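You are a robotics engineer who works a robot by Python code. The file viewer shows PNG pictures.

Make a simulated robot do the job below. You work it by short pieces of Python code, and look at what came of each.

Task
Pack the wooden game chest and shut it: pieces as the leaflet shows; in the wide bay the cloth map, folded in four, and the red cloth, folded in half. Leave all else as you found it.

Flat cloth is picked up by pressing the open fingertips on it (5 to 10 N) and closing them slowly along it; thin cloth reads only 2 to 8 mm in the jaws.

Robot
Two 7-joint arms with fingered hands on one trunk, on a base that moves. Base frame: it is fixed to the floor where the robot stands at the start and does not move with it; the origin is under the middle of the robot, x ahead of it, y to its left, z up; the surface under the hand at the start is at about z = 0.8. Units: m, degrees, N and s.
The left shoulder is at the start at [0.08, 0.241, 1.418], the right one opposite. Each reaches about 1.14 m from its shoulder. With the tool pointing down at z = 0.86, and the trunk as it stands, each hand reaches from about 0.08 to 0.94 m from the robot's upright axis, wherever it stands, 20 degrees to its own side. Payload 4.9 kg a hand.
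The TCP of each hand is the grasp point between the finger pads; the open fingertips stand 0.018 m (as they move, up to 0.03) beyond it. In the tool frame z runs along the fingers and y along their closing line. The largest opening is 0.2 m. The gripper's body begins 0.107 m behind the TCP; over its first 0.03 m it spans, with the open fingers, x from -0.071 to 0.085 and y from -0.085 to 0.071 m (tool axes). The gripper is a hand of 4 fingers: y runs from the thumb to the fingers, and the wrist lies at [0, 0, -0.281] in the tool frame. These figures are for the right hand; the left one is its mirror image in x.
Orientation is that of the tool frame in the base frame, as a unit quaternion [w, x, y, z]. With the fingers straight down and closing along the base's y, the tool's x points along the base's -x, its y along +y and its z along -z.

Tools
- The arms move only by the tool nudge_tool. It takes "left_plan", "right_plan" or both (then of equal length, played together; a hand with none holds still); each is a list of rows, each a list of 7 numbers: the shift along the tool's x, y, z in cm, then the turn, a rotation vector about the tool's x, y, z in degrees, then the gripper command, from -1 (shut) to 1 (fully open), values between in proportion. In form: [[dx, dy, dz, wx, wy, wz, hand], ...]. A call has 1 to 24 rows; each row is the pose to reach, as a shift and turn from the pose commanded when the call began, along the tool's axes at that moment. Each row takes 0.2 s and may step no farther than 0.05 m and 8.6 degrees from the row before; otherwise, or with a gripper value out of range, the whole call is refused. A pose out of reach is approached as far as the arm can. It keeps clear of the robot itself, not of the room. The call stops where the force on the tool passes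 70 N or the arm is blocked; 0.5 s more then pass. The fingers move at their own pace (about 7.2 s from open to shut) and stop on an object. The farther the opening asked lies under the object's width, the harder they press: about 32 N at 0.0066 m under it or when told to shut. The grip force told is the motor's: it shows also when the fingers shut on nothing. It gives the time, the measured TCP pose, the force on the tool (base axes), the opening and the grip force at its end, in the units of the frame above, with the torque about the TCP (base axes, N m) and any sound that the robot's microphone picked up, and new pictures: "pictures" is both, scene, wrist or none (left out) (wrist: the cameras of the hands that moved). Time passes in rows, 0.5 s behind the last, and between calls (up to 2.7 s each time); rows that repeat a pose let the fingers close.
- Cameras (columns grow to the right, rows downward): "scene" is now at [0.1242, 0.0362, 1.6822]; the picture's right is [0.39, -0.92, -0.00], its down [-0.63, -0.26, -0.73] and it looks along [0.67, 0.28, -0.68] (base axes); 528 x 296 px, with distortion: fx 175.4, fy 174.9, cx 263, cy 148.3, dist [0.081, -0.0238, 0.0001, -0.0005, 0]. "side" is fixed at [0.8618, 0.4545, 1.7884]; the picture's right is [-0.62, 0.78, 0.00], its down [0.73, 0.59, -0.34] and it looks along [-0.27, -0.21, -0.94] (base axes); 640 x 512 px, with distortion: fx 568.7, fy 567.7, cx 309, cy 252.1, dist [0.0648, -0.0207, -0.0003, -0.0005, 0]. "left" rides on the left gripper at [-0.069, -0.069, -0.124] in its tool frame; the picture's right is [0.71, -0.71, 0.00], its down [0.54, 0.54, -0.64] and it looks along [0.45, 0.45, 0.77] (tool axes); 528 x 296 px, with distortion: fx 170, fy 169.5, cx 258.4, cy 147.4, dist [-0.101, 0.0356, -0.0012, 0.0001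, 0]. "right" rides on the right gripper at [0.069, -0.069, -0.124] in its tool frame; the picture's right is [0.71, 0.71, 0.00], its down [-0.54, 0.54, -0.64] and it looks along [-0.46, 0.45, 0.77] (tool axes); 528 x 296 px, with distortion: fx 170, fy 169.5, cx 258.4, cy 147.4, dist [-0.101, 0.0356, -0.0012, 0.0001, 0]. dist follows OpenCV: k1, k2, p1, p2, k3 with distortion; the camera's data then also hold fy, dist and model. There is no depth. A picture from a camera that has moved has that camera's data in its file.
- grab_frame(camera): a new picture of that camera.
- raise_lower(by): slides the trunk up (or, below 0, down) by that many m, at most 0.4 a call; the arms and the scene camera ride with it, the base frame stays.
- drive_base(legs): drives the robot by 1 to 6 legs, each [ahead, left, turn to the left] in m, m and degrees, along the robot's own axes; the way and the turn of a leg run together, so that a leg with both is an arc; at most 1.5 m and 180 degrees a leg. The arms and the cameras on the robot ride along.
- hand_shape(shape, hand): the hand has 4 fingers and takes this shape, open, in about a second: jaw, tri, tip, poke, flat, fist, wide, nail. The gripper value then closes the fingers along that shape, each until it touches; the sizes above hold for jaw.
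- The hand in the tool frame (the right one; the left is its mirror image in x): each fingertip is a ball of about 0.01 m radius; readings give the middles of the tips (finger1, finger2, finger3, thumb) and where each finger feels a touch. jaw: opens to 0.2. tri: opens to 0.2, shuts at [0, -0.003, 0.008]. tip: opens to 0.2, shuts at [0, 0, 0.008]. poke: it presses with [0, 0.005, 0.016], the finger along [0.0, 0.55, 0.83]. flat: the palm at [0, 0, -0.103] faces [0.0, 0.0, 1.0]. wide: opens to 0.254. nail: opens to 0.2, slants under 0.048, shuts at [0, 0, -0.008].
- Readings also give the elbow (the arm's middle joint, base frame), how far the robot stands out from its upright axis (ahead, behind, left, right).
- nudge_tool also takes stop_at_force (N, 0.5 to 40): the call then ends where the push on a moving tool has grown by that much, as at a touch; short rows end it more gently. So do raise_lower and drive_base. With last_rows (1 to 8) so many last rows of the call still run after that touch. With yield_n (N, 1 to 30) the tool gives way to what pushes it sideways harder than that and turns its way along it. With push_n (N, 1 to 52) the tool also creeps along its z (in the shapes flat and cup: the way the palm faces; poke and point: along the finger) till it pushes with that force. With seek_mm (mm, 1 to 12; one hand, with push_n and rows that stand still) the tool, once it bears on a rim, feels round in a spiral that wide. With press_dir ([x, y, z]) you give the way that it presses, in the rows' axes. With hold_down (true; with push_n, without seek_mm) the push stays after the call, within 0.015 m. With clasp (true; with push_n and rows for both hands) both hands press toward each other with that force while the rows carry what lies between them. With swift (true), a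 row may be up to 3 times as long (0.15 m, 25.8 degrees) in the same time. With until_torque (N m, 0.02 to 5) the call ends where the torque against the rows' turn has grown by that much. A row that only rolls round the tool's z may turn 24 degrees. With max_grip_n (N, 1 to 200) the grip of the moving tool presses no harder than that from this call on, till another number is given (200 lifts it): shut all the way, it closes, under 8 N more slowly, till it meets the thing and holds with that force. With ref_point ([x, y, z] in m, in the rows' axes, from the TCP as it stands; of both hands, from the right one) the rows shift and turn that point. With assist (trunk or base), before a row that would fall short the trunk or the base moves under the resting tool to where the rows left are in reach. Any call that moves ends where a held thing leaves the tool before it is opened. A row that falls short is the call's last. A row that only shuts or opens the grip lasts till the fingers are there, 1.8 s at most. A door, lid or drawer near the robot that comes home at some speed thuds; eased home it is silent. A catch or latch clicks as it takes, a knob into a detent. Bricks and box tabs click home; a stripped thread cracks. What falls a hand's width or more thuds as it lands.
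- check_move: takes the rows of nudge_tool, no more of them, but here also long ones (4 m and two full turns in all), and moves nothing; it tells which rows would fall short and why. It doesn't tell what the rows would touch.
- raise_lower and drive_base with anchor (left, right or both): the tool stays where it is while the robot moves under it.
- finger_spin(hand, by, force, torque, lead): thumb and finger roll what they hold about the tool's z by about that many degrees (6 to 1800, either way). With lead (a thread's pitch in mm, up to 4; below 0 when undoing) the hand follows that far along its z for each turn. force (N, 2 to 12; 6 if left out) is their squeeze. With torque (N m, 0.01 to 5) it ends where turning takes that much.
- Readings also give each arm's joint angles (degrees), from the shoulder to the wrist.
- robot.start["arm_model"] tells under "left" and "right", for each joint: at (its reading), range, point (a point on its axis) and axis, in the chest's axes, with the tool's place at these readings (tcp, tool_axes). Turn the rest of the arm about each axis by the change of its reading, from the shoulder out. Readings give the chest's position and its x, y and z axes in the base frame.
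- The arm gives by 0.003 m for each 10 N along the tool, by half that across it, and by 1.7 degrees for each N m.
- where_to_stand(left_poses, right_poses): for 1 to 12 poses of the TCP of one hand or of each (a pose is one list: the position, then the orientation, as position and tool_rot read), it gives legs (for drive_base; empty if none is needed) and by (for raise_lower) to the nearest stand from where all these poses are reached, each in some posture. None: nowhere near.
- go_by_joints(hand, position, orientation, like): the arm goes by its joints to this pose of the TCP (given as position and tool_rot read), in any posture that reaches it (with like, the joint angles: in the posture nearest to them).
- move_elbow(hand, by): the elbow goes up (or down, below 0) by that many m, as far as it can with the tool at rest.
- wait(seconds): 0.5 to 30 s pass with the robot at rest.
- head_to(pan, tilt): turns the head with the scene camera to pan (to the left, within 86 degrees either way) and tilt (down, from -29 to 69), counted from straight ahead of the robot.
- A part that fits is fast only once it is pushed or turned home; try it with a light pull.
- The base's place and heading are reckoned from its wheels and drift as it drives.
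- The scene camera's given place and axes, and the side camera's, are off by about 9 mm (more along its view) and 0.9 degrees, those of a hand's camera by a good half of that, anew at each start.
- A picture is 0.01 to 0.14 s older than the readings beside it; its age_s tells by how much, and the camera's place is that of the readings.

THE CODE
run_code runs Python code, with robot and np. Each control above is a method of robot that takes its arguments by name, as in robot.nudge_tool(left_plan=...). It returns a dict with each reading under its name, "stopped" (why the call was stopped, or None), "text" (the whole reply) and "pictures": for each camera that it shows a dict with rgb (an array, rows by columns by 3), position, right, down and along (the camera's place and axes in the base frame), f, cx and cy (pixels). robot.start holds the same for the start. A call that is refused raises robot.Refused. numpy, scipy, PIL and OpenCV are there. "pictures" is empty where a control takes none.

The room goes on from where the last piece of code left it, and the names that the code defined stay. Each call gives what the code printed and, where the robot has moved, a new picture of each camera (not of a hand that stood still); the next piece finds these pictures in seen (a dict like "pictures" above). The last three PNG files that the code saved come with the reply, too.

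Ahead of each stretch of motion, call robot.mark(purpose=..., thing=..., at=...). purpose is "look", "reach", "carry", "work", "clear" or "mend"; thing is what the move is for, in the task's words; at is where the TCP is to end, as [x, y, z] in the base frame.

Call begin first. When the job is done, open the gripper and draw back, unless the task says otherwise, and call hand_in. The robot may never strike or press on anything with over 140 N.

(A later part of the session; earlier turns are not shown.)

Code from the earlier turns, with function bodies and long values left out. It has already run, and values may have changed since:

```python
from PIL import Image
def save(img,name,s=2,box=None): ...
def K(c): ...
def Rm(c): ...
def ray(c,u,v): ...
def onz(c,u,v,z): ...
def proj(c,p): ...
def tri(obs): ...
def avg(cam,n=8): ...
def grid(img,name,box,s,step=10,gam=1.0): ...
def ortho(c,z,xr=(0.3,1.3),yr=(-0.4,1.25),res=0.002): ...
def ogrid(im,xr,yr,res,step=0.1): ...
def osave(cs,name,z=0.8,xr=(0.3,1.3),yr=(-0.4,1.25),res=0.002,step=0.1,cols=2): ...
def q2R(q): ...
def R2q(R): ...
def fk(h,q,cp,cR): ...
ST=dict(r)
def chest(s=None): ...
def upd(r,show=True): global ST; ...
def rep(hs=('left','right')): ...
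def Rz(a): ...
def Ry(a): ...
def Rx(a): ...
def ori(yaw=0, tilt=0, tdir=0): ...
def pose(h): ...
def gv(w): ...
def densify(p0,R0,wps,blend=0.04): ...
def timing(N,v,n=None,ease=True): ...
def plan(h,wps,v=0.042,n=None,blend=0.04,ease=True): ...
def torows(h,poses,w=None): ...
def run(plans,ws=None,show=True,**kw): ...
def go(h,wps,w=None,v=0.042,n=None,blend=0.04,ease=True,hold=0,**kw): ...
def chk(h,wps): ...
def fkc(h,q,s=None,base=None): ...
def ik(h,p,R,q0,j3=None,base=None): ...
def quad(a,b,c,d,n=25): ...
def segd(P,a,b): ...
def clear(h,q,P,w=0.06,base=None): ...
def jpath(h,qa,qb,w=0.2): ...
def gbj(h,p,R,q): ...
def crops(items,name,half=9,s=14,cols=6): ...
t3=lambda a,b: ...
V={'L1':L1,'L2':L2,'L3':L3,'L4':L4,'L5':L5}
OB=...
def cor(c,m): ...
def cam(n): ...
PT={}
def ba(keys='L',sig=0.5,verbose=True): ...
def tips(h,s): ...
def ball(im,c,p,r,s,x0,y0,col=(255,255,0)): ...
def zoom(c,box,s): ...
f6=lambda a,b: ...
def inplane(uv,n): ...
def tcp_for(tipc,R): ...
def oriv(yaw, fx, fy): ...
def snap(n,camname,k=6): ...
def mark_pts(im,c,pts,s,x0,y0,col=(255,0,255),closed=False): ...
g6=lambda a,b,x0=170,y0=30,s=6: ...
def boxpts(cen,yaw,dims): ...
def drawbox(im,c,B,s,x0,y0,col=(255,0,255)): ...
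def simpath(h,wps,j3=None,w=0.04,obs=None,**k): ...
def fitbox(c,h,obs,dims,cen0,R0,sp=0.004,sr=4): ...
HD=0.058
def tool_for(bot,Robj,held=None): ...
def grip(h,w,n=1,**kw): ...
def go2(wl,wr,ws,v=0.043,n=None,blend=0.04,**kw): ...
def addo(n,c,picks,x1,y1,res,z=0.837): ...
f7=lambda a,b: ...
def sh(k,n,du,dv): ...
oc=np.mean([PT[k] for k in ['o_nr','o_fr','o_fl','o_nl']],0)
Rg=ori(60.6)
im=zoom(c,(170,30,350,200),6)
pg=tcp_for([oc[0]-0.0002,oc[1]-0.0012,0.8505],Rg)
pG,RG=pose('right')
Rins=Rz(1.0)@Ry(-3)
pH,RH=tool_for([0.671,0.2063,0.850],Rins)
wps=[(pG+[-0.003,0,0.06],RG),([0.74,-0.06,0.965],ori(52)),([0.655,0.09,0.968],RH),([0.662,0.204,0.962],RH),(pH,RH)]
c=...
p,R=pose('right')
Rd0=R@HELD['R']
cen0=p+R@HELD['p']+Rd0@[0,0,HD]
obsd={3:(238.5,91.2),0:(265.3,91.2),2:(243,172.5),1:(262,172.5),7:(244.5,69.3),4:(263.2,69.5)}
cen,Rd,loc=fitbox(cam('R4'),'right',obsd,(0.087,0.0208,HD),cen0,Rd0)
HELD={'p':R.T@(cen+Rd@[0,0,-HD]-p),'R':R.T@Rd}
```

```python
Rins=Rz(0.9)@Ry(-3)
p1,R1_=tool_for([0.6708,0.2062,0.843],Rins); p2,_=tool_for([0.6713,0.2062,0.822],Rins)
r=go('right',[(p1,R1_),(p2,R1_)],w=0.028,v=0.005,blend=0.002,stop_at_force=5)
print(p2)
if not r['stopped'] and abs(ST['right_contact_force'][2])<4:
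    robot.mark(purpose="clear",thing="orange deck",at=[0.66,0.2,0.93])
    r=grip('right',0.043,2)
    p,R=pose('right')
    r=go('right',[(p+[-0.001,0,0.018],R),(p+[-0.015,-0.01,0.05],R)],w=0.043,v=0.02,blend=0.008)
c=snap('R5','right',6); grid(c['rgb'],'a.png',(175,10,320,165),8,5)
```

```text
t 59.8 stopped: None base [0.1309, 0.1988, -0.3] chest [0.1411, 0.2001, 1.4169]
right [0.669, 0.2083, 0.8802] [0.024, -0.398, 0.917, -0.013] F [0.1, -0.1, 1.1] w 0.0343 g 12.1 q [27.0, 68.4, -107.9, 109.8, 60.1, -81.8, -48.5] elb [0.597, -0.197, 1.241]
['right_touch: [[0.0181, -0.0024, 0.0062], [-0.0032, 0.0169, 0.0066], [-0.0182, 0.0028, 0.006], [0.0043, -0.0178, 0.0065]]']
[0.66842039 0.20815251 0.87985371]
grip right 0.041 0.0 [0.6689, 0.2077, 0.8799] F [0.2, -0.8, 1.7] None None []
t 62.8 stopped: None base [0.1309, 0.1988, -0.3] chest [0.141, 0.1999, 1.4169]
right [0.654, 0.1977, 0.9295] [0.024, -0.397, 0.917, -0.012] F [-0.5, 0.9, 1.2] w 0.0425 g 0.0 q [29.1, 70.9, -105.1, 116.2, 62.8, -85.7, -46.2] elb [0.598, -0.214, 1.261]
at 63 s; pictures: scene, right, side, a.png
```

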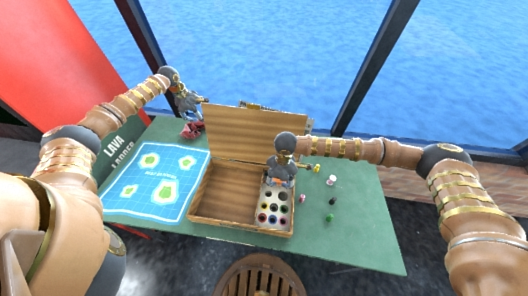

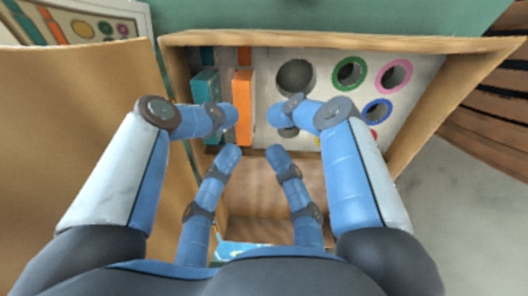

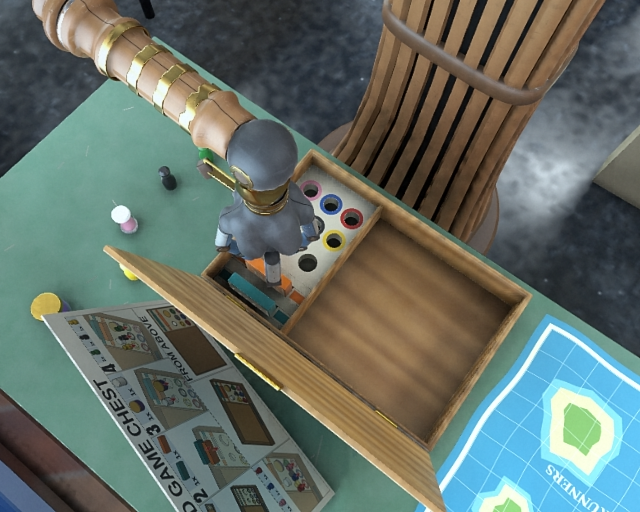

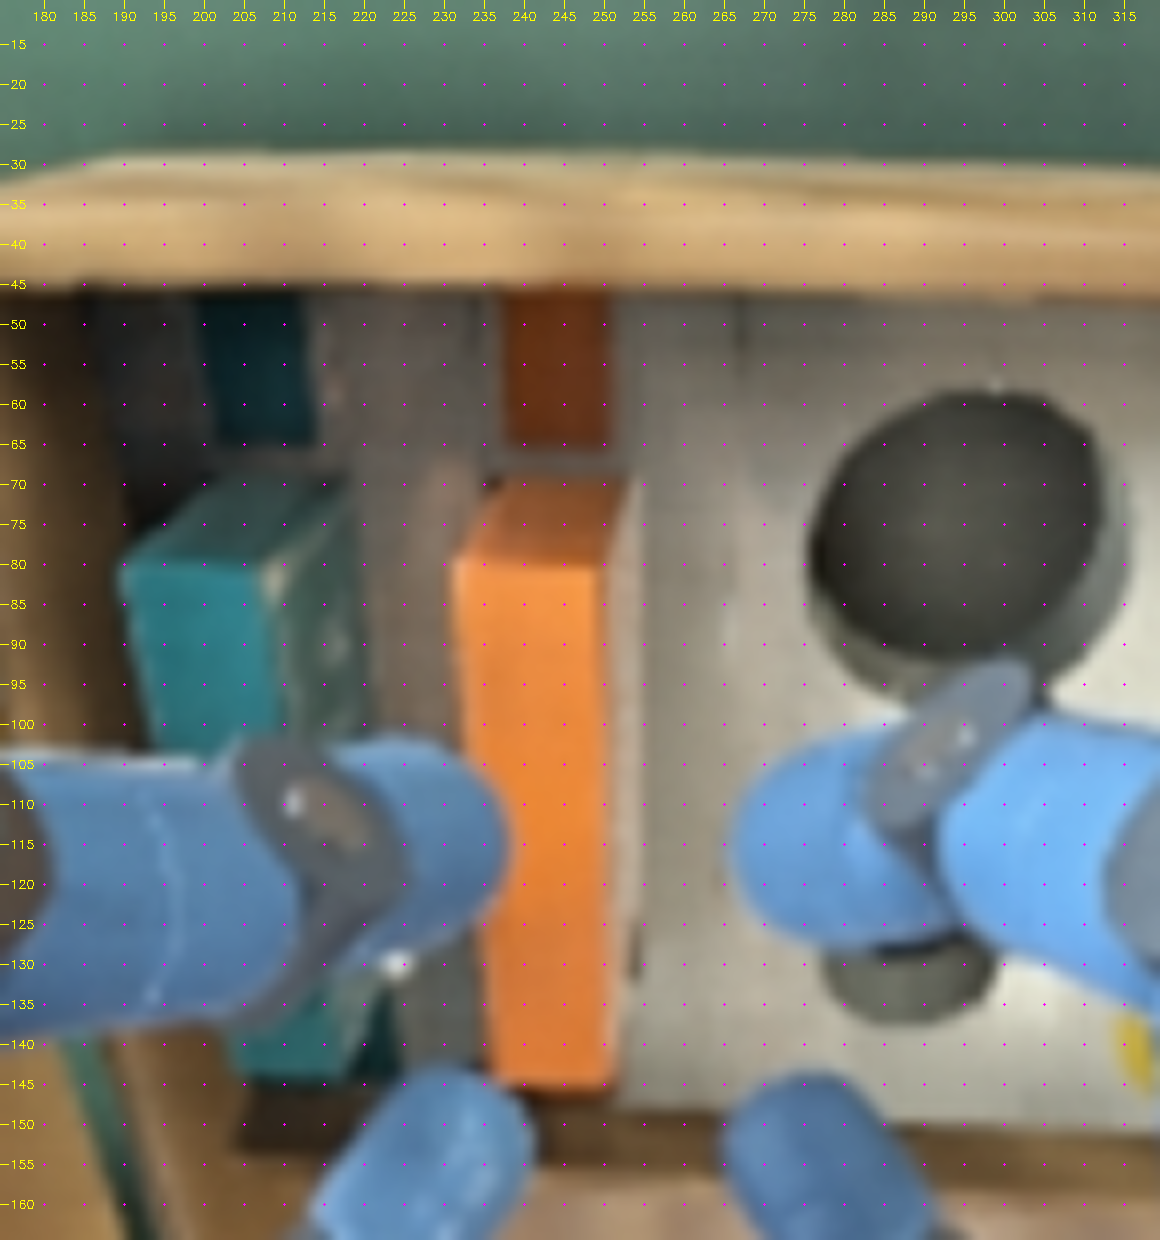

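```python
p,e=tri([(cam('S0'),40,315),(cam('R1'),*t3(597,627)),(cam('C4'),313,119)]); print('leaf top right',p.round(3),e)
pl,e=tri([(cam('L2'),355.5,186),(cam('C4'),238.5,100)]); print('leaf top left',pl.round(3),e)
LEAF=np.vstack([quad(PT['leafFR'],PT['leafFL'],pl,p,30),quad(PT['leafBR'],[1.055,.475,.8],pl,p,30)])
Rg=ori(45)
cu=PT['cup']
wps=[([0.66,0.06,0.95],Rg),([0.80,-0.075,0.95],Rg),([0.935,-0.058,0.925],Rg),([cu[0],cu[1],0.885],Rg)]
simpath('right',wps,-100,w=0.065,blend=0.025)
robot.mark(purpose="reach",thing="purple pot",at=[0.946,-0.052,0.848])
r=go('right',wps,w=0.064,v=0.04,blend=0.025)
c=snap('R6','right',6); snap('S15','side',6)
def circ(cen,r,R=np.eye(3)): return np.array([np.array(cen)+R@[r*np.cos(t),r*np.sin(t),0] for t in np.linspace(0,6.283,40)])
im=zoom(c,(170,30,350,200),6); mark_pts(im,c,circ(cu,0.025),6,170,30,closed=True); mark_pts(im,c,circ([cu[0],cu[1],0.8],0.023),6,170,30,(0,255,255),True)
Image.fromarray(im).save('a.png')
grid(V['S15']['rgb'],'b.png',(190,160,390,350),6,10)
```

```text
leaf top right [0.936 0.073 1.068] [array([ 3. , -0.4]), array([-1.6,  0. ]), array([-0.3, -0.2])]
leaf top left [1.022 0.477 1.061] [array([1.1, 0.6]), array([-0.2,  0.5])]
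14 rows; end q [  34.   74. -100.   65.   79.  -74. -101.] {('lid', 'body'): (0.068, 0.4), ('lid', 'fing'): (0.053, 0.2), ('leaf', 'wr'): (0.069, 4.0), ('leaf', 'body'): (0.054, 4.0), ('leaf', 'fing'): (0.069, 4.0)}
t 66.3 stopped: None base [0.1309, 0.1988, -0.3] chest [0.1418, 0.199, 1.4166]
right [0.9465, -0.0518, 0.8842] [-0.003, -0.385, 0.923, 0.001] F [0.0, -0.4, 1.6] w 0.0644 g 0.0 q [33.0, 74.3, -100.4, 65.1, 79.7, -74.2, -100.6] elb [0.594, -0.244, 1.289]
at 66 s; pictures: scene, right, side, a.png, b.png
```

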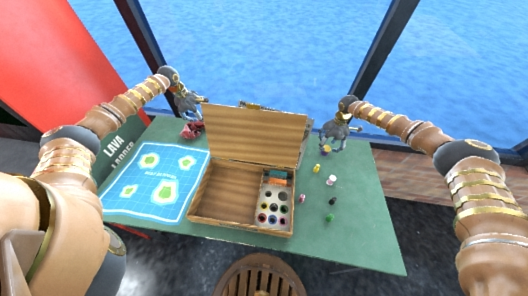

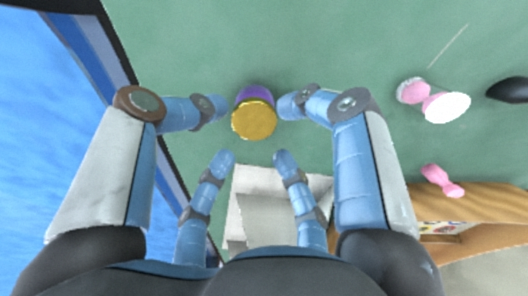

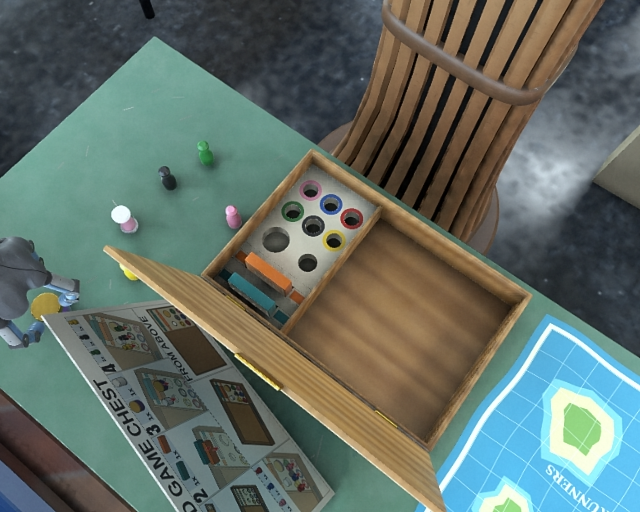

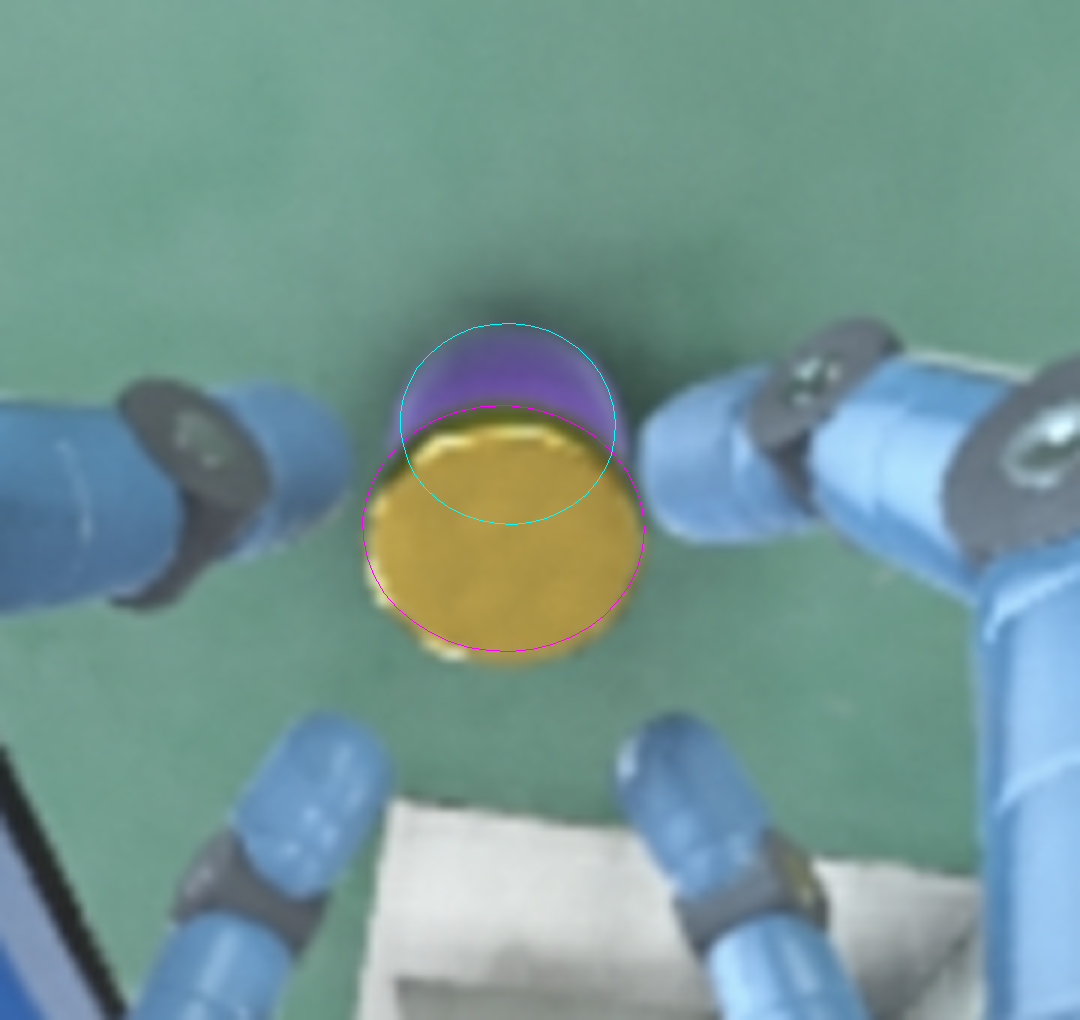

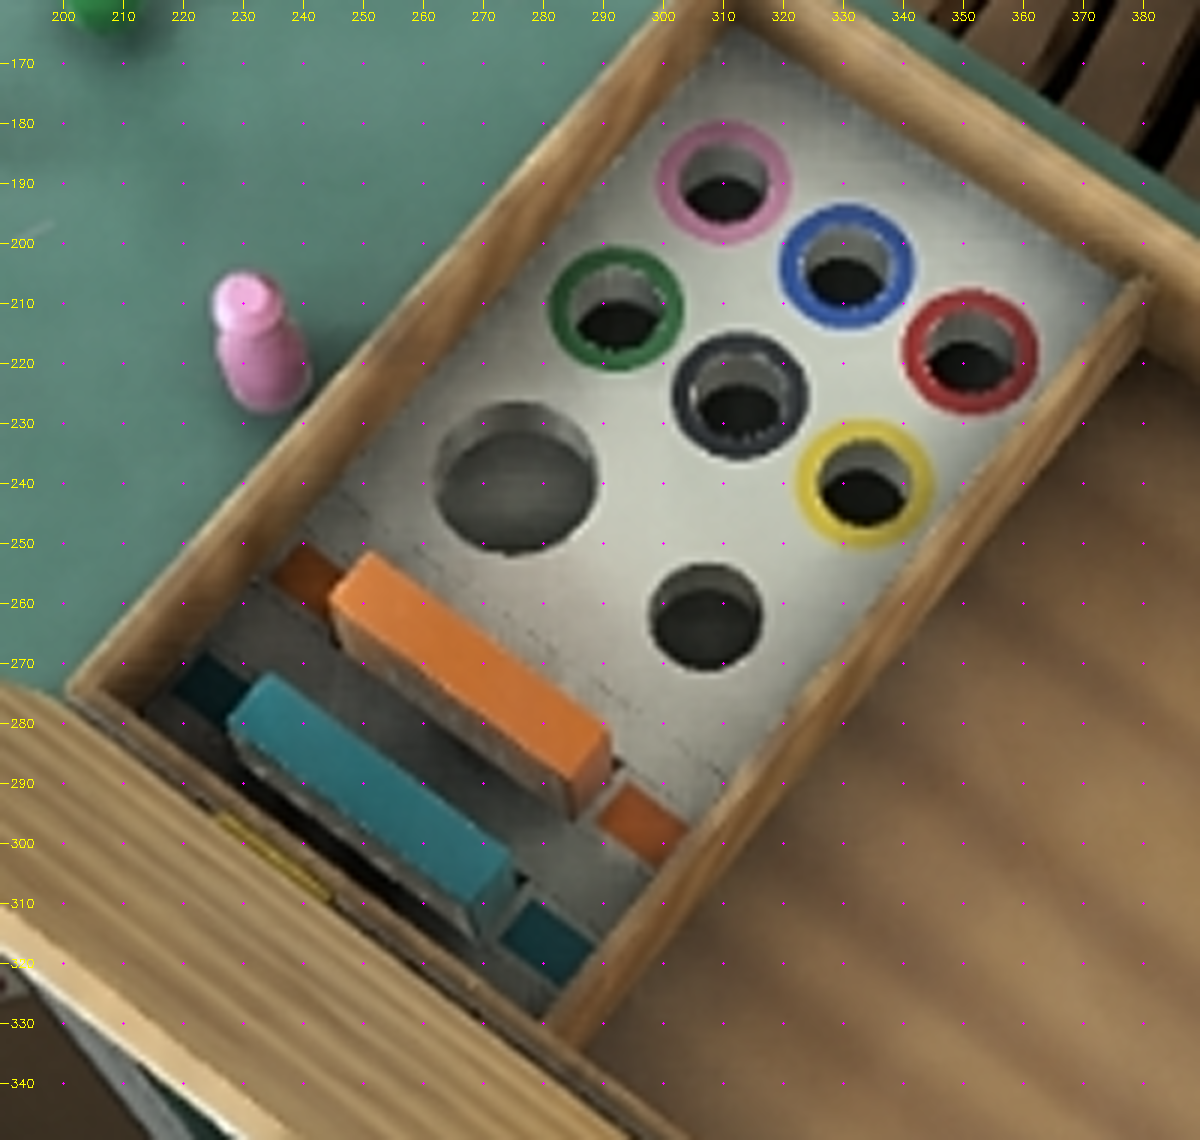

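```python
OB['cup']['R6']=g6(505,546); OB['timer']['R6']=(446.5,106.8)
for k in ['cup','timer']:
    p,e=tri([(cam(n),*uv) for n,uv in OB[k].items() if n[0] in 'SR']); print(k,p.round(4),e); PT[k]=p
c=cam('R6'); 
for z in (0.848,0.851,0.854): print(z,onz(c,*g6(505,546),z).round(4),onz(cam('S0'),45.3,306.2,z).round(4), np.linalg.norm(onz(c,*g6(368,546),z)-onz(c,*g6(642,546),z)).round(4))
cu=PT['cup']; ztop=cu[2]
pg=tcp_for([cu[0],cu[1]-0.0003,ztop-0.006],Rg); print(pg)
```

```text
cup [ 0.9458 -0.0507  0.8467] [array([0.5, 0. ]), array([-0.2,  0.1]), array([ 0. , -0.2])]
timer [ 0.7484 -0.0724  0.8537] [array([-0.1, -0.1]), array([-0.1, -0.2]), array([-0.9,  0.7])]
0.848 [ 0.9458 -0.0512  0.848 ] [ 0.9461 -0.0505  0.848 ] 0.0484
0.851 [ 0.9457 -0.053   0.851 ] [ 0.9458 -0.0489  0.851 ] 0.0475
0.854 [ 0.9456 -0.0548  0.854 ] [ 0.9456 -0.0473  0.854 ] 0.0466
[ 0.94579643 -0.0509852   0.84868259]
at 66 s; pictures: none, as the robot has not moved
```

```python
pg=tcp_for([0.9459,-0.0512,0.8420],Rg)
r=go('right',[(pg,Rg)],w=0.058,v=0.013,stop_at_force=6)
r=grip('right',0.038,3,max_grip_n=10)
pG,RG=pose('right')
HELD={'p':RG.T@(np.array([pg[0],pg[1],0.800])-pG),'R':RG.T}
Rins=Rx(-3)
hb=PT['h_big']
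pH,RH=tool_for([hb[0],hb[1],0.850],Rins); print(RH[:,2])
wps=[(pG+[-0.003,0,0.05],RG),([0.85,-0.065,0.945],RG),([0.66,0.02,0.955],RH),([0.612,0.172,0.955],RH),(pH,RH)]
simpath('right',wps,-100,w=0.05,blend=0.025)
if ST['right_grip_force']>6 and ST['right_width']>0.04:
    robot.mark(purpose="carry",thing="purple pot",at=[0.61,0.17,0.875])
    r=go('right',wps,w=0.038,v=0.038,blend=0.025)
    c=snap('R7','right',8); snap('S16','side',6)
    p,R=pose('right'); bot=p+R@HELD['p']; Ro_=R@HELD['R']
    im=zoom(c,(180,40,330,190),7); mark_pts(im,c,circ(bot,0.0225,Ro_),7,180,40,(0,255,255),True); mark_pts(im,c,circ(bot+Ro_@[0,0,.0475],0.024,Ro_),7,180,40,closed=True); mark_pts(im,c,circ(hb,0.025),7,180,40,(255,255,0),True)
    Image.fromarray(im).save('a.png'); print(bot)
```

```text
t 68.1 stopped: None base [0.1309, 0.1988, -0.3] chest [0.1419, 0.1991, 1.4166]
right [0.9459, -0.0506, 0.8497] [0.001, -0.382, 0.924, 0.0] F [-1.1, 0.7, 2.1] w 0.0578 g 0.0 q [32.1, 71.6, -100.8, 62.4, 77.8, -71.9, -101.1] elb [0.591, -0.235, 1.268]
grip right 0.0441 10.1 [0.9459, -0.0506, 0.8497] F [-1.1, 0.1, 2.3] None [[0.0233, 0.0004, 0.0086], [-0.0005, 0.0242, 0.0085], [-0.0237, -0.0012, 0.0076], [0.0, -0.0243, 0.0086]] []
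[ 0.00184855 -0.05157549 -0.99866739]
16 rows; end q [  37.   52. -100.  119.   51. -103.  -53.] {('leaf', 'wr'): (0.067, 0.4), ('leaf', 'body'): (0.053, 0.4)}
t 73.3 stopped: None base [0.1309, 0.1987, -0.3] chest [0.1409, 0.2, 1.4172]
right [0.6092, 0.1736, 0.8995] [-0.008, -0.383, 0.923, -0.024] F [-1.2, -0.1, 1.9] w 0.0451 g 10.1 q [30.8, 69.5, -110.0, 118.9, 62.0, -86.4, -42.0] elb [0.588, -0.224, 1.247]
['right_touch: [[0.0238, -0.0004, 0.009], [0.0011, 0.0241, 0.0082], [-0.024, 0.0003, 0.0072], [0.0, -0.0236, 0.0085]]']
[0.60929125 0.17045419 0.84989611]
at 73 s; pictures: scene, right, side, a.png
```

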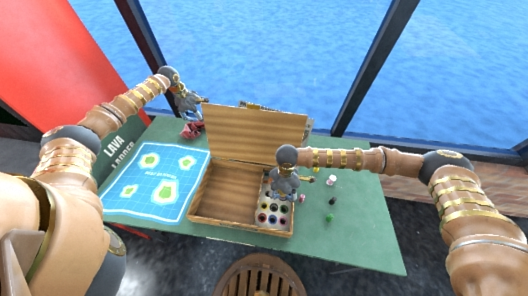

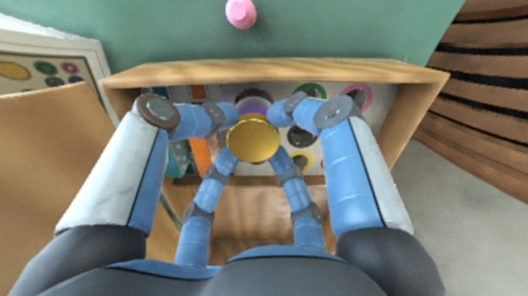

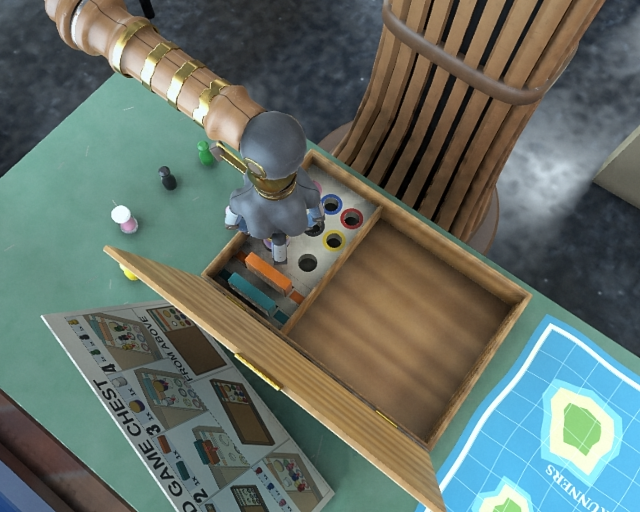

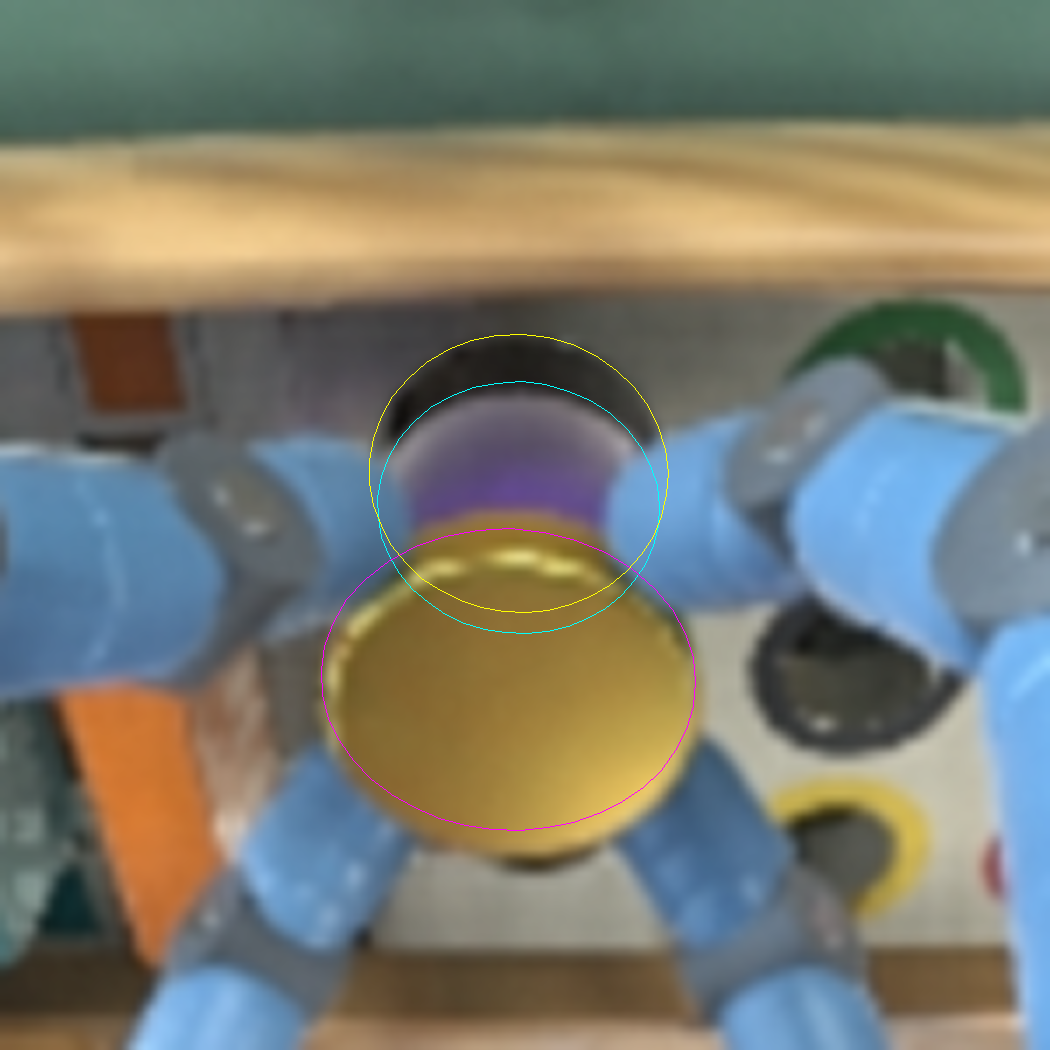

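```python
HELD['p']=HELD['p']+np.array([0,0,-0.0035])
p1,R1_=tool_for([hb[0],hb[1],0.842],Rx(-2)); p2,_=tool_for([hb[0],hb[1]-0.0003,0.828],Rx(-2))
r=go('right',[(p1,R1_),(p2,R1_)],w=0.038,v=0.005,blend=0.002,stop_at_force=5)
print(p2)
if not r['stopped'] and abs(ST['right_contact_force'][2])<4.5:
    robot.mark(purpose="clear",thing="purple pot",at=[0.615,0.16,0.93])
    r=grip('right',0.055,2)
    p,R=pose('right')
    r=go('right',[(p+[0,0.001,0.018],R),(p+[0.005,-0.008,0.05],R)],w=0.055,v=0.02,blend=0.008)
c=snap('R8','right',6); grid(c['rgb'],'a.png',(175,40,330,185),7,5)
```

```text
t 75.0 stopped: None base [0.1309, 0.1988, -0.3] chest [0.1408, 0.1998, 1.4172]
right [0.6098, 0.1709, 0.8747] [-0.007, -0.379, 0.925, -0.015] F [-0.8, -0.1, 2.1] w 0.0448 g 10.0 q [31.9, 67.8, -112.0, 117.1, 60.0, -84.1, -43.1] elb [0.579, -0.228, 1.234]
['right_touch: [[0.0243, -0.0001, 0.0087], [-0.0005, 0.0238, 0.0094], [-0.0241, 0.0, 0.0098], [-0.0001, -0.0239, 0.008]]']
[0.60964244 0.17174009 0.87415083]
grip right 0.0531 0.2 [0.61, 0.1716, 0.8754] F [0.1, 3.0, 3.7] None [[0.0608, -0.0053, -0.0029], None, None, None] []
t 78.0 stopped: None base [0.1309, 0.1987, -0.3] chest [0.1408, 0.1997, 1.4161]
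right [0.6147, 0.1628, 0.9243] [-0.006, -0.379, 0.925, -0.016] F [-0.7, 0.5, 0.2] w 0.0545 g 0.1 q [32.9, 71.4, -108.2, 121.0, 64.5, -86.7, -42.5] elb [0.586, -0.24, 1.262]
at 78 s; pictures: scene, right, side, a.png
```

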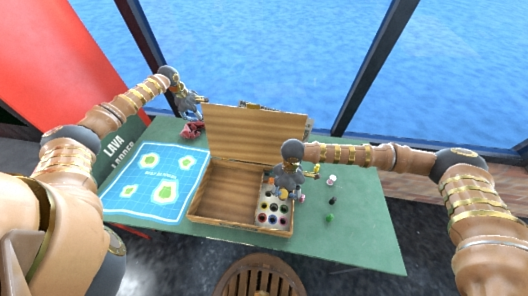

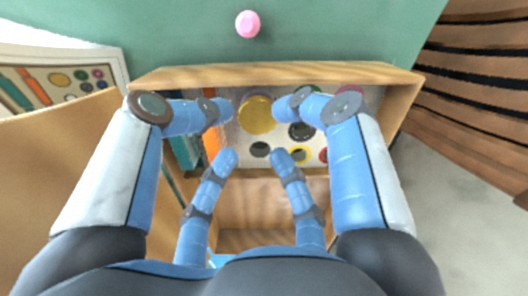

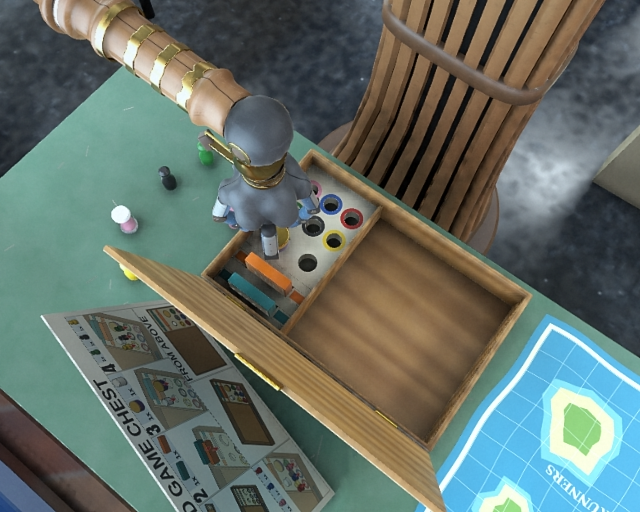

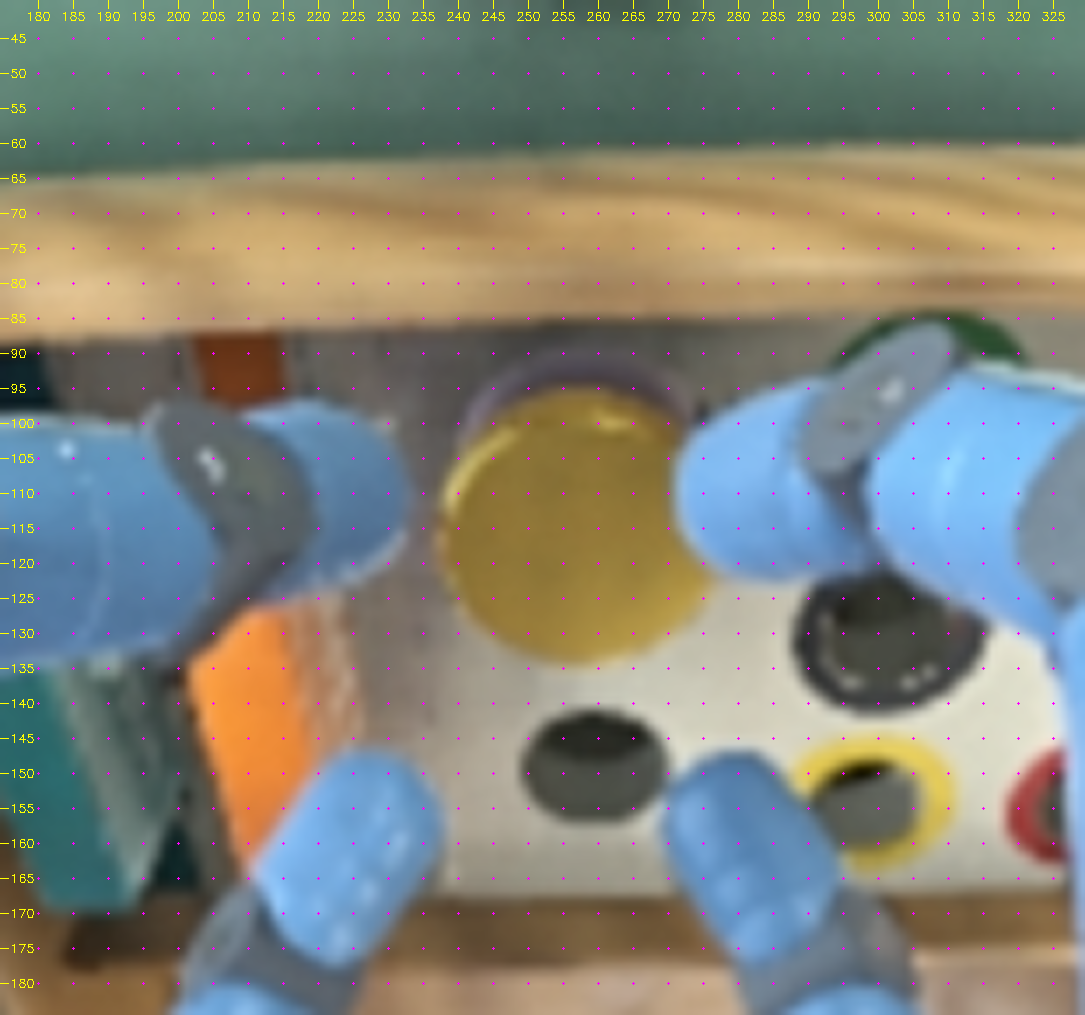

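```python
OB['pinkR']={'S0':OB['pink']['S0'],'R7':(239.3,12.0),'R8':(247.6,24.5)}
ti=PT['timer']
wps=[([0.64,0.07,0.935],Rg),([0.735,-0.06,0.925],Rg),([ti[0],ti[1],0.888],Rg)]
simpath('right',wps,-105,w=0.05,blend=0.025)
robot.mark(purpose="reach",thing="sand timer",at=[0.748,-0.072,0.856])
r=go('right',wps,w=0.046,v=0.04,blend=0.025)
c=snap('R9','right',6); snap('S17','side',6)
im=zoom(c,(190,50,320,180),8); mark_pts(im,c,circ(ti,0.016),8,190,50,closed=True); mark_pts(im,c,circ([ti[0],ti[1],0.803],0.016),8,190,50,(0,255,255),True)
Image.fromarray(im).save('a.png')
grid(V['R6']['rgb'],'b.png',(380,60,528,210),7,10)
```

```text
9 rows; end q [  58.   69. -105.  106.   65.  -82.  -83.] {}
t 80.4 stopped: None base [0.1309, 0.1988, -0.3] chest [0.141, 0.1984, 1.4171]
right [0.748, -0.0733, 0.8882] [-0.001, -0.38, 0.925, 0.0] F [-0.1, 0.1, 1.2] w 0.0457 g 0.0 q [55.2, 76.4, -111.2, 106.0, 70.2, -74.1, -78.8] elb [0.489, -0.377, 1.298]
at 80 s; pictures: scene, right, side, a.png, b.png
```

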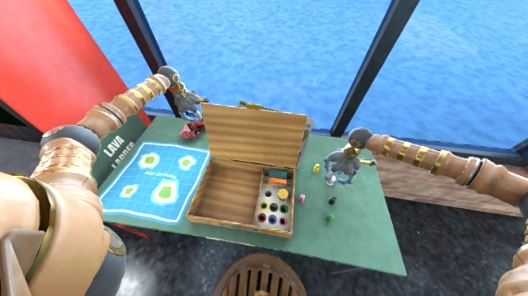

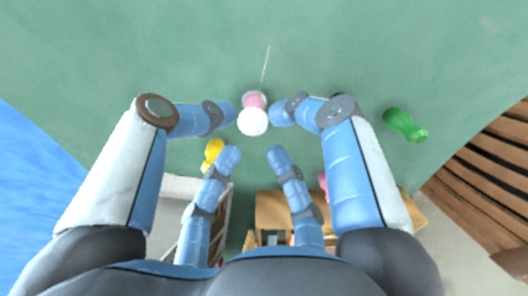

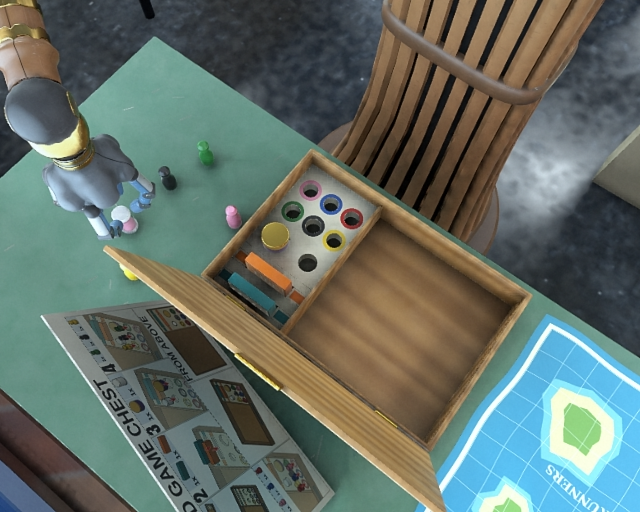

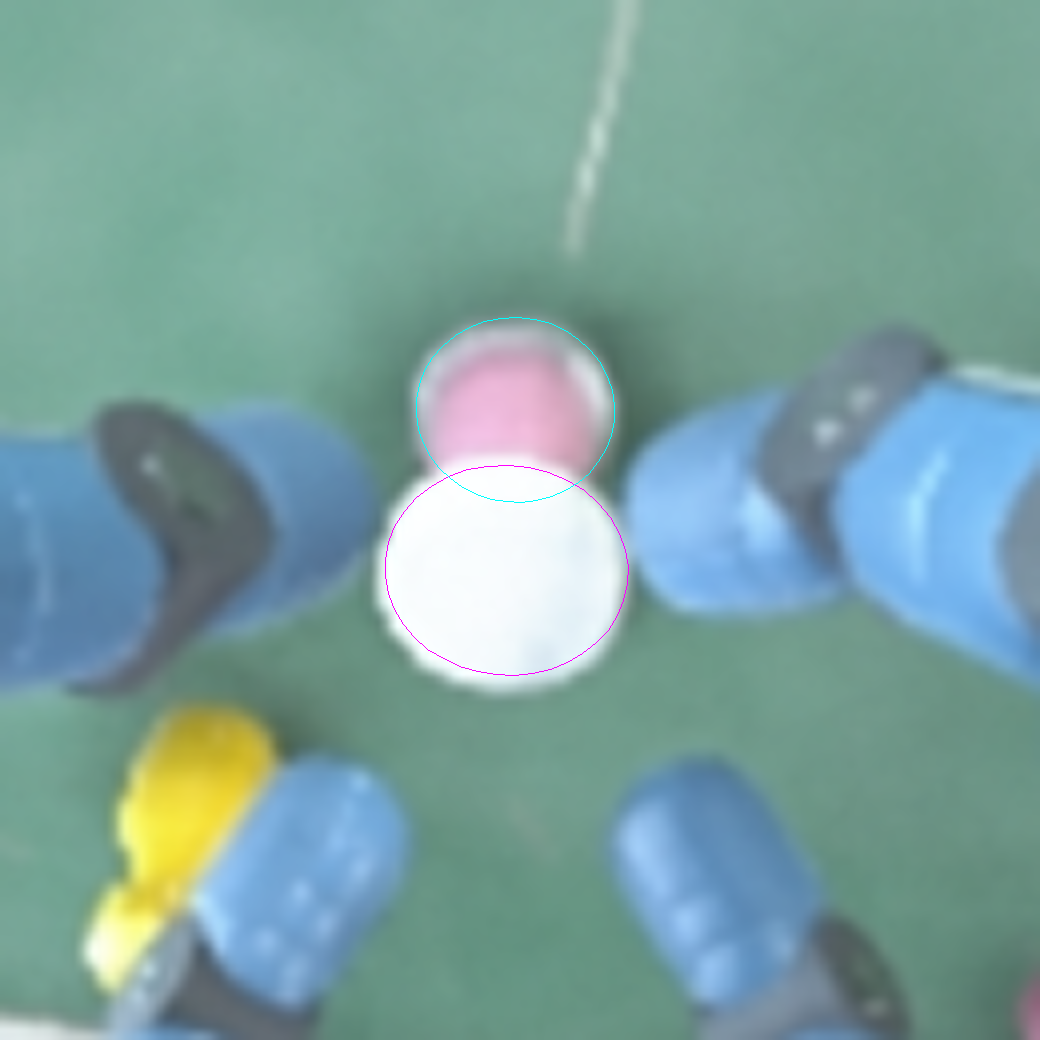

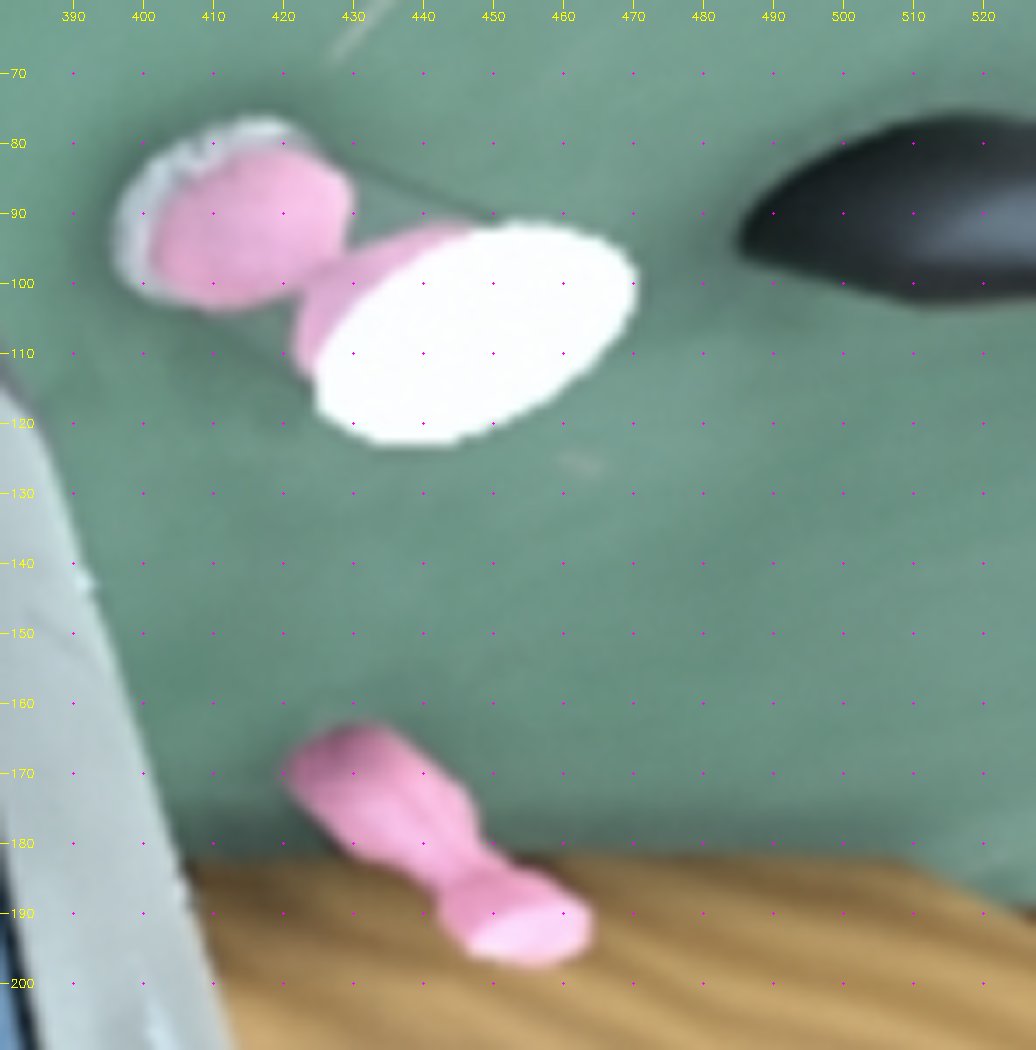

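```python
pg=tcp_for([0.7488,-0.0724,0.8475],Rg)
r=go('right',[(pg,Rg)],w=0.042,v=0.013,stop_at_force=6)
r=grip('right',0.022,3,max_grip_n=8)
pG,RG=pose('right')
HELD={'p':RG.T@(np.array([pG[0],pG[1],0.800])-pG),'R':RG.T}
hb=PT['h_mid']
pH,RH=tool_for([hb[0],hb[1],0.850],np.eye(3))
wps=[(pG+[-0.002,0,0.05],RG),([0.70,-0.03,0.96],RG),([0.62,0.15,0.968],RH),([hb[0],hb[1],0.96],RH),(pH,RH)]
simpath('right',wps,-108,w=0.03,blend=0.02)
def showheld(c,h,hole,rh,rb,rt,H,name='a.png'):
    p,R=pose(h); bot=p+R@HELD['p']; Ro_=R@HELD['R']; x0=190 if h=='right' else 198
    im=zoom(c,(x0,55,x0+130,175),8); mark_pts(im,c,circ(bot,rb,Ro_),8,x0,55,(0,255,255),True); mark_pts(im,c,circ(bot+Ro_@[0,0,H],rt,Ro_),8,x0,55,closed=True); mark_pts(im,c,circ(hole,rh),8,x0,55,(255,255,0),True)
    Image.fromarray(im).save(name); print('bottom',bot.round(4),'hole',np.round(hole,4))
if ST['right_grip_force']>5 and ST['right_width']>0.022:
    robot.mark(purpose="carry",thing="sand timer",at=[0.609,0.242,0.878])
    r=go('right',wps,w=0.022,v=0.038,blend=0.02)
    c=snap('R10','right',8); snap('S18','side',6)
    showheld(c,'right',hb,0.017,0.016,0.016,0.056)
```

```text
t 82.2 stopped: None base [0.1309, 0.1988, -0.3] chest [0.1408, 0.1985, 1.417]
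right [0.7485, -0.0721, 0.8554] [0.0, -0.384, 0.923, -0.001] F [-0.8, -0.4, 1.2] w 0.0417 g 0.1 q [54.5, 74.0, -113.0, 103.2, 67.9, -72.3, -79.9] elb [0.49, -0.369, 1.279]
grip right 0.0306 5.8 [0.7486, -0.072, 0.8553] F [-0.7, -0.3, 1.2] None [[0.0161, 0.0007, 0.0069], [-0.0016, 0.0144, 0.0067], [-0.0147, -0.0005, 0.0081], [0.0007, -0.0153, 0.0069]] []
13 rows; end q [  23.   71. -108.  115.   65.  -83.  -39.] {}
t 87.2 stopped: None base [0.1309, 0.1987, -0.3] chest [0.1409, 0.2003, 1.417]
right [0.6079, 0.242, 0.9059] [0.002, -0.384, 0.923, 0.0] F [-0.4, -0.9, 0.4] w 0.0295 g 6.0 q [23.1, 69.3, -107.1, 115.2, 63.5, -84.2, -38.8] elb [0.6089, -0.171, 1.248]
['right_touch: [[0.0155, 0.0007, 0.0074], [-0.0002, 0.0157, 0.0073], [-0.015, -0.0003, 0.0079], [0.0008, -0.0152, 0.0066]]']
bottom [0.6081 0.2422 0.8506] hole [0.6086 0.2421 0.8385]
at 87 s; pictures: scene, right, side, a.png
```

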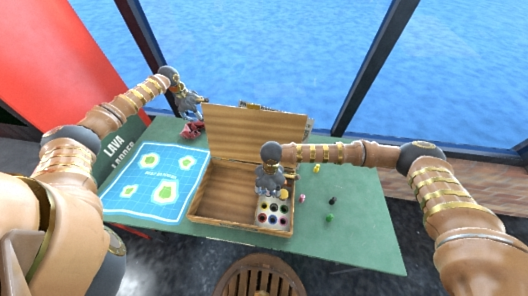

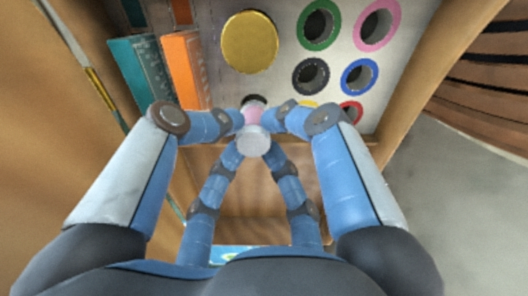

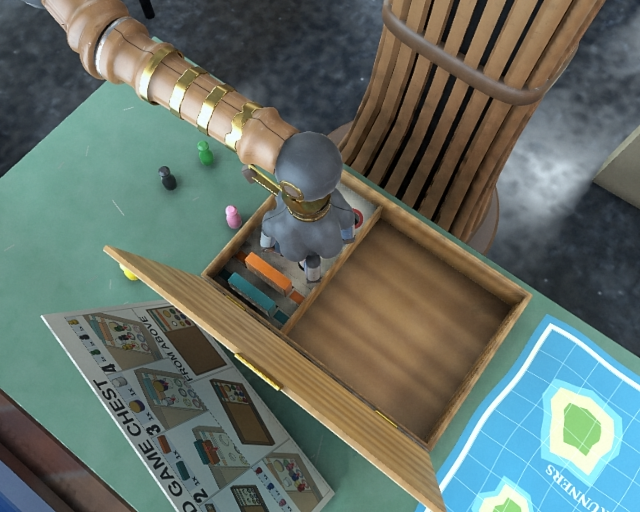

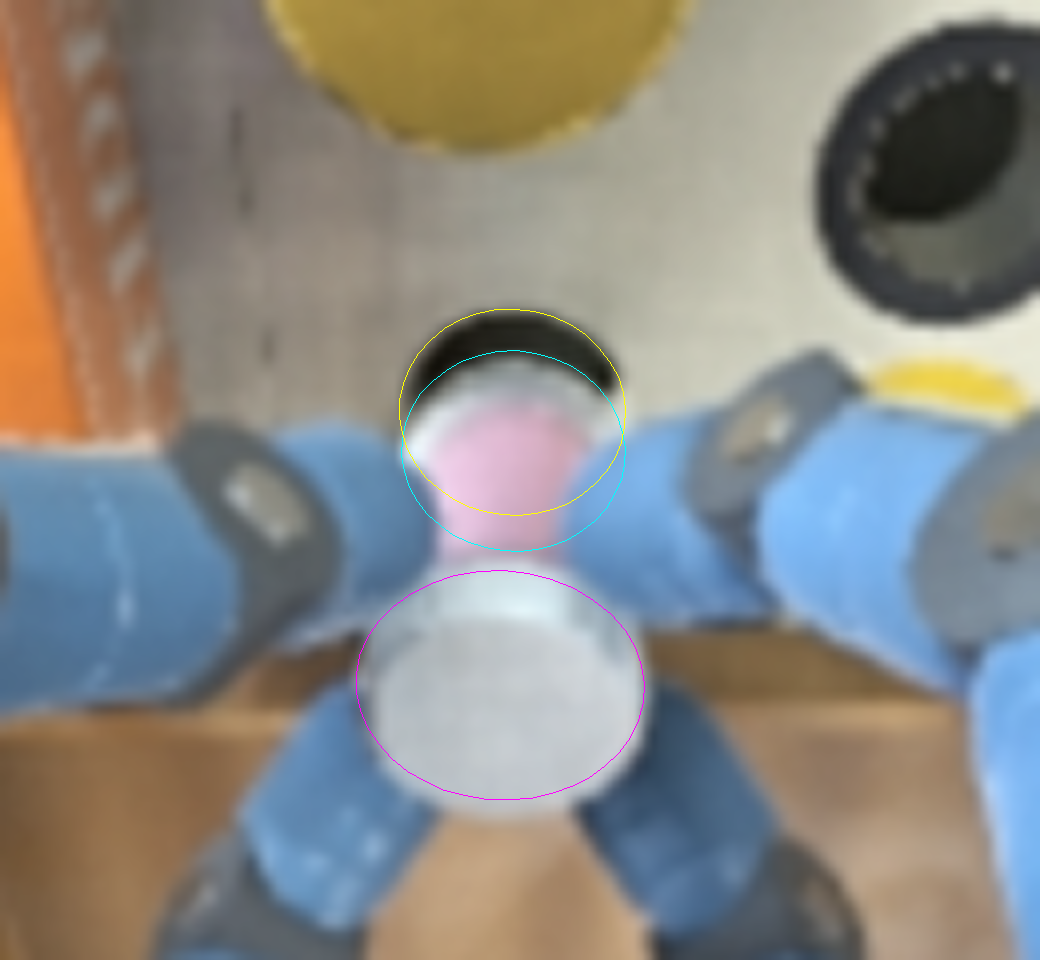

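```python
HELD['p']=HELD['p']+np.array([0,0,-0.0025])
def insert(h,hb,Robj,zend,wg,wopen,thing,off,dxy=(0,0)):
    p1,R1_=tool_for([hb[0],hb[1],0.842],Robj); p2,_=tool_for([hb[0]+dxy[0],hb[1]+dxy[1],zend],Robj)
    r=go(h,[(p1,R1_),(p2,R1_)],w=wg,v=0.0055,blend=0.002,stop_at_force=5); print('aim',p2.round(4))
    if abs(ST[h+'_position'][2]-p2[2])<0.003 and abs(ST[h+'_contact_force'][2])<5.5:
        p,R=pose(h); robot.mark(purpose="clear",thing=thing,at=[float(x) for x in p+off])
        r=grip(h,wopen,2)
        r=go(h,[(p+[0,0,0.018],R),(p+off,R)],w=wopen,v=0.02,blend=0.008); return True
    return False
ok=insert('right',hb,np.eye(3),0.823,0.022,0.038,"sand timer",np.array([-0.005,-0.012,0.05]))
c=snap('R11','right',6); grid(c['rgb'],'a.png',(175,20,330,165),7,5)
```

```text
t 89.1 stopped: None base [0.1309, 0.1988, -0.3] chest [0.1409, 0.2003, 1.417]
right [0.6086, 0.2419, 0.8756] [0.001, -0.384, 0.923, 0.0] F [-0.5, -0.7, 2.0] w 0.0299 g 5.9 q [23.0, 67.4, -109.2, 112.7, 61.2, -82.4, -39.9] elb [0.603, -0.168, 1.233]
['right_touch: [[0.0157, 0.0007, 0.0063], [-0.0002, 0.0148, 0.0068], [-0.0153, -0.0008, 0.0078], [0.0006, -0.0164, 0.0072]]']
aim [0.6086 0.2421 0.8758]
grip right 0.0382 0.0 [0.6087, 0.2418, 0.876] F [-0.5, -0.8, 2.1] None None []
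t 91.9 stopped: None base [0.1309, 0.1988, -0.3] chest [0.1409, 0.2002, 1.4162]
right [0.6034, 0.231, 0.9259] [0.002, -0.384, 0.923, 0.0] F [-1.1, 0.4, 0.7] w 0.0385 g 0.1 q [24.6, 70.8, -106.2, 118.1, 64.9, -85.5, -38.1] elb [0.61, -0.183, 1.258]
at 92 s; pictures: scene, right, side, a.png
```

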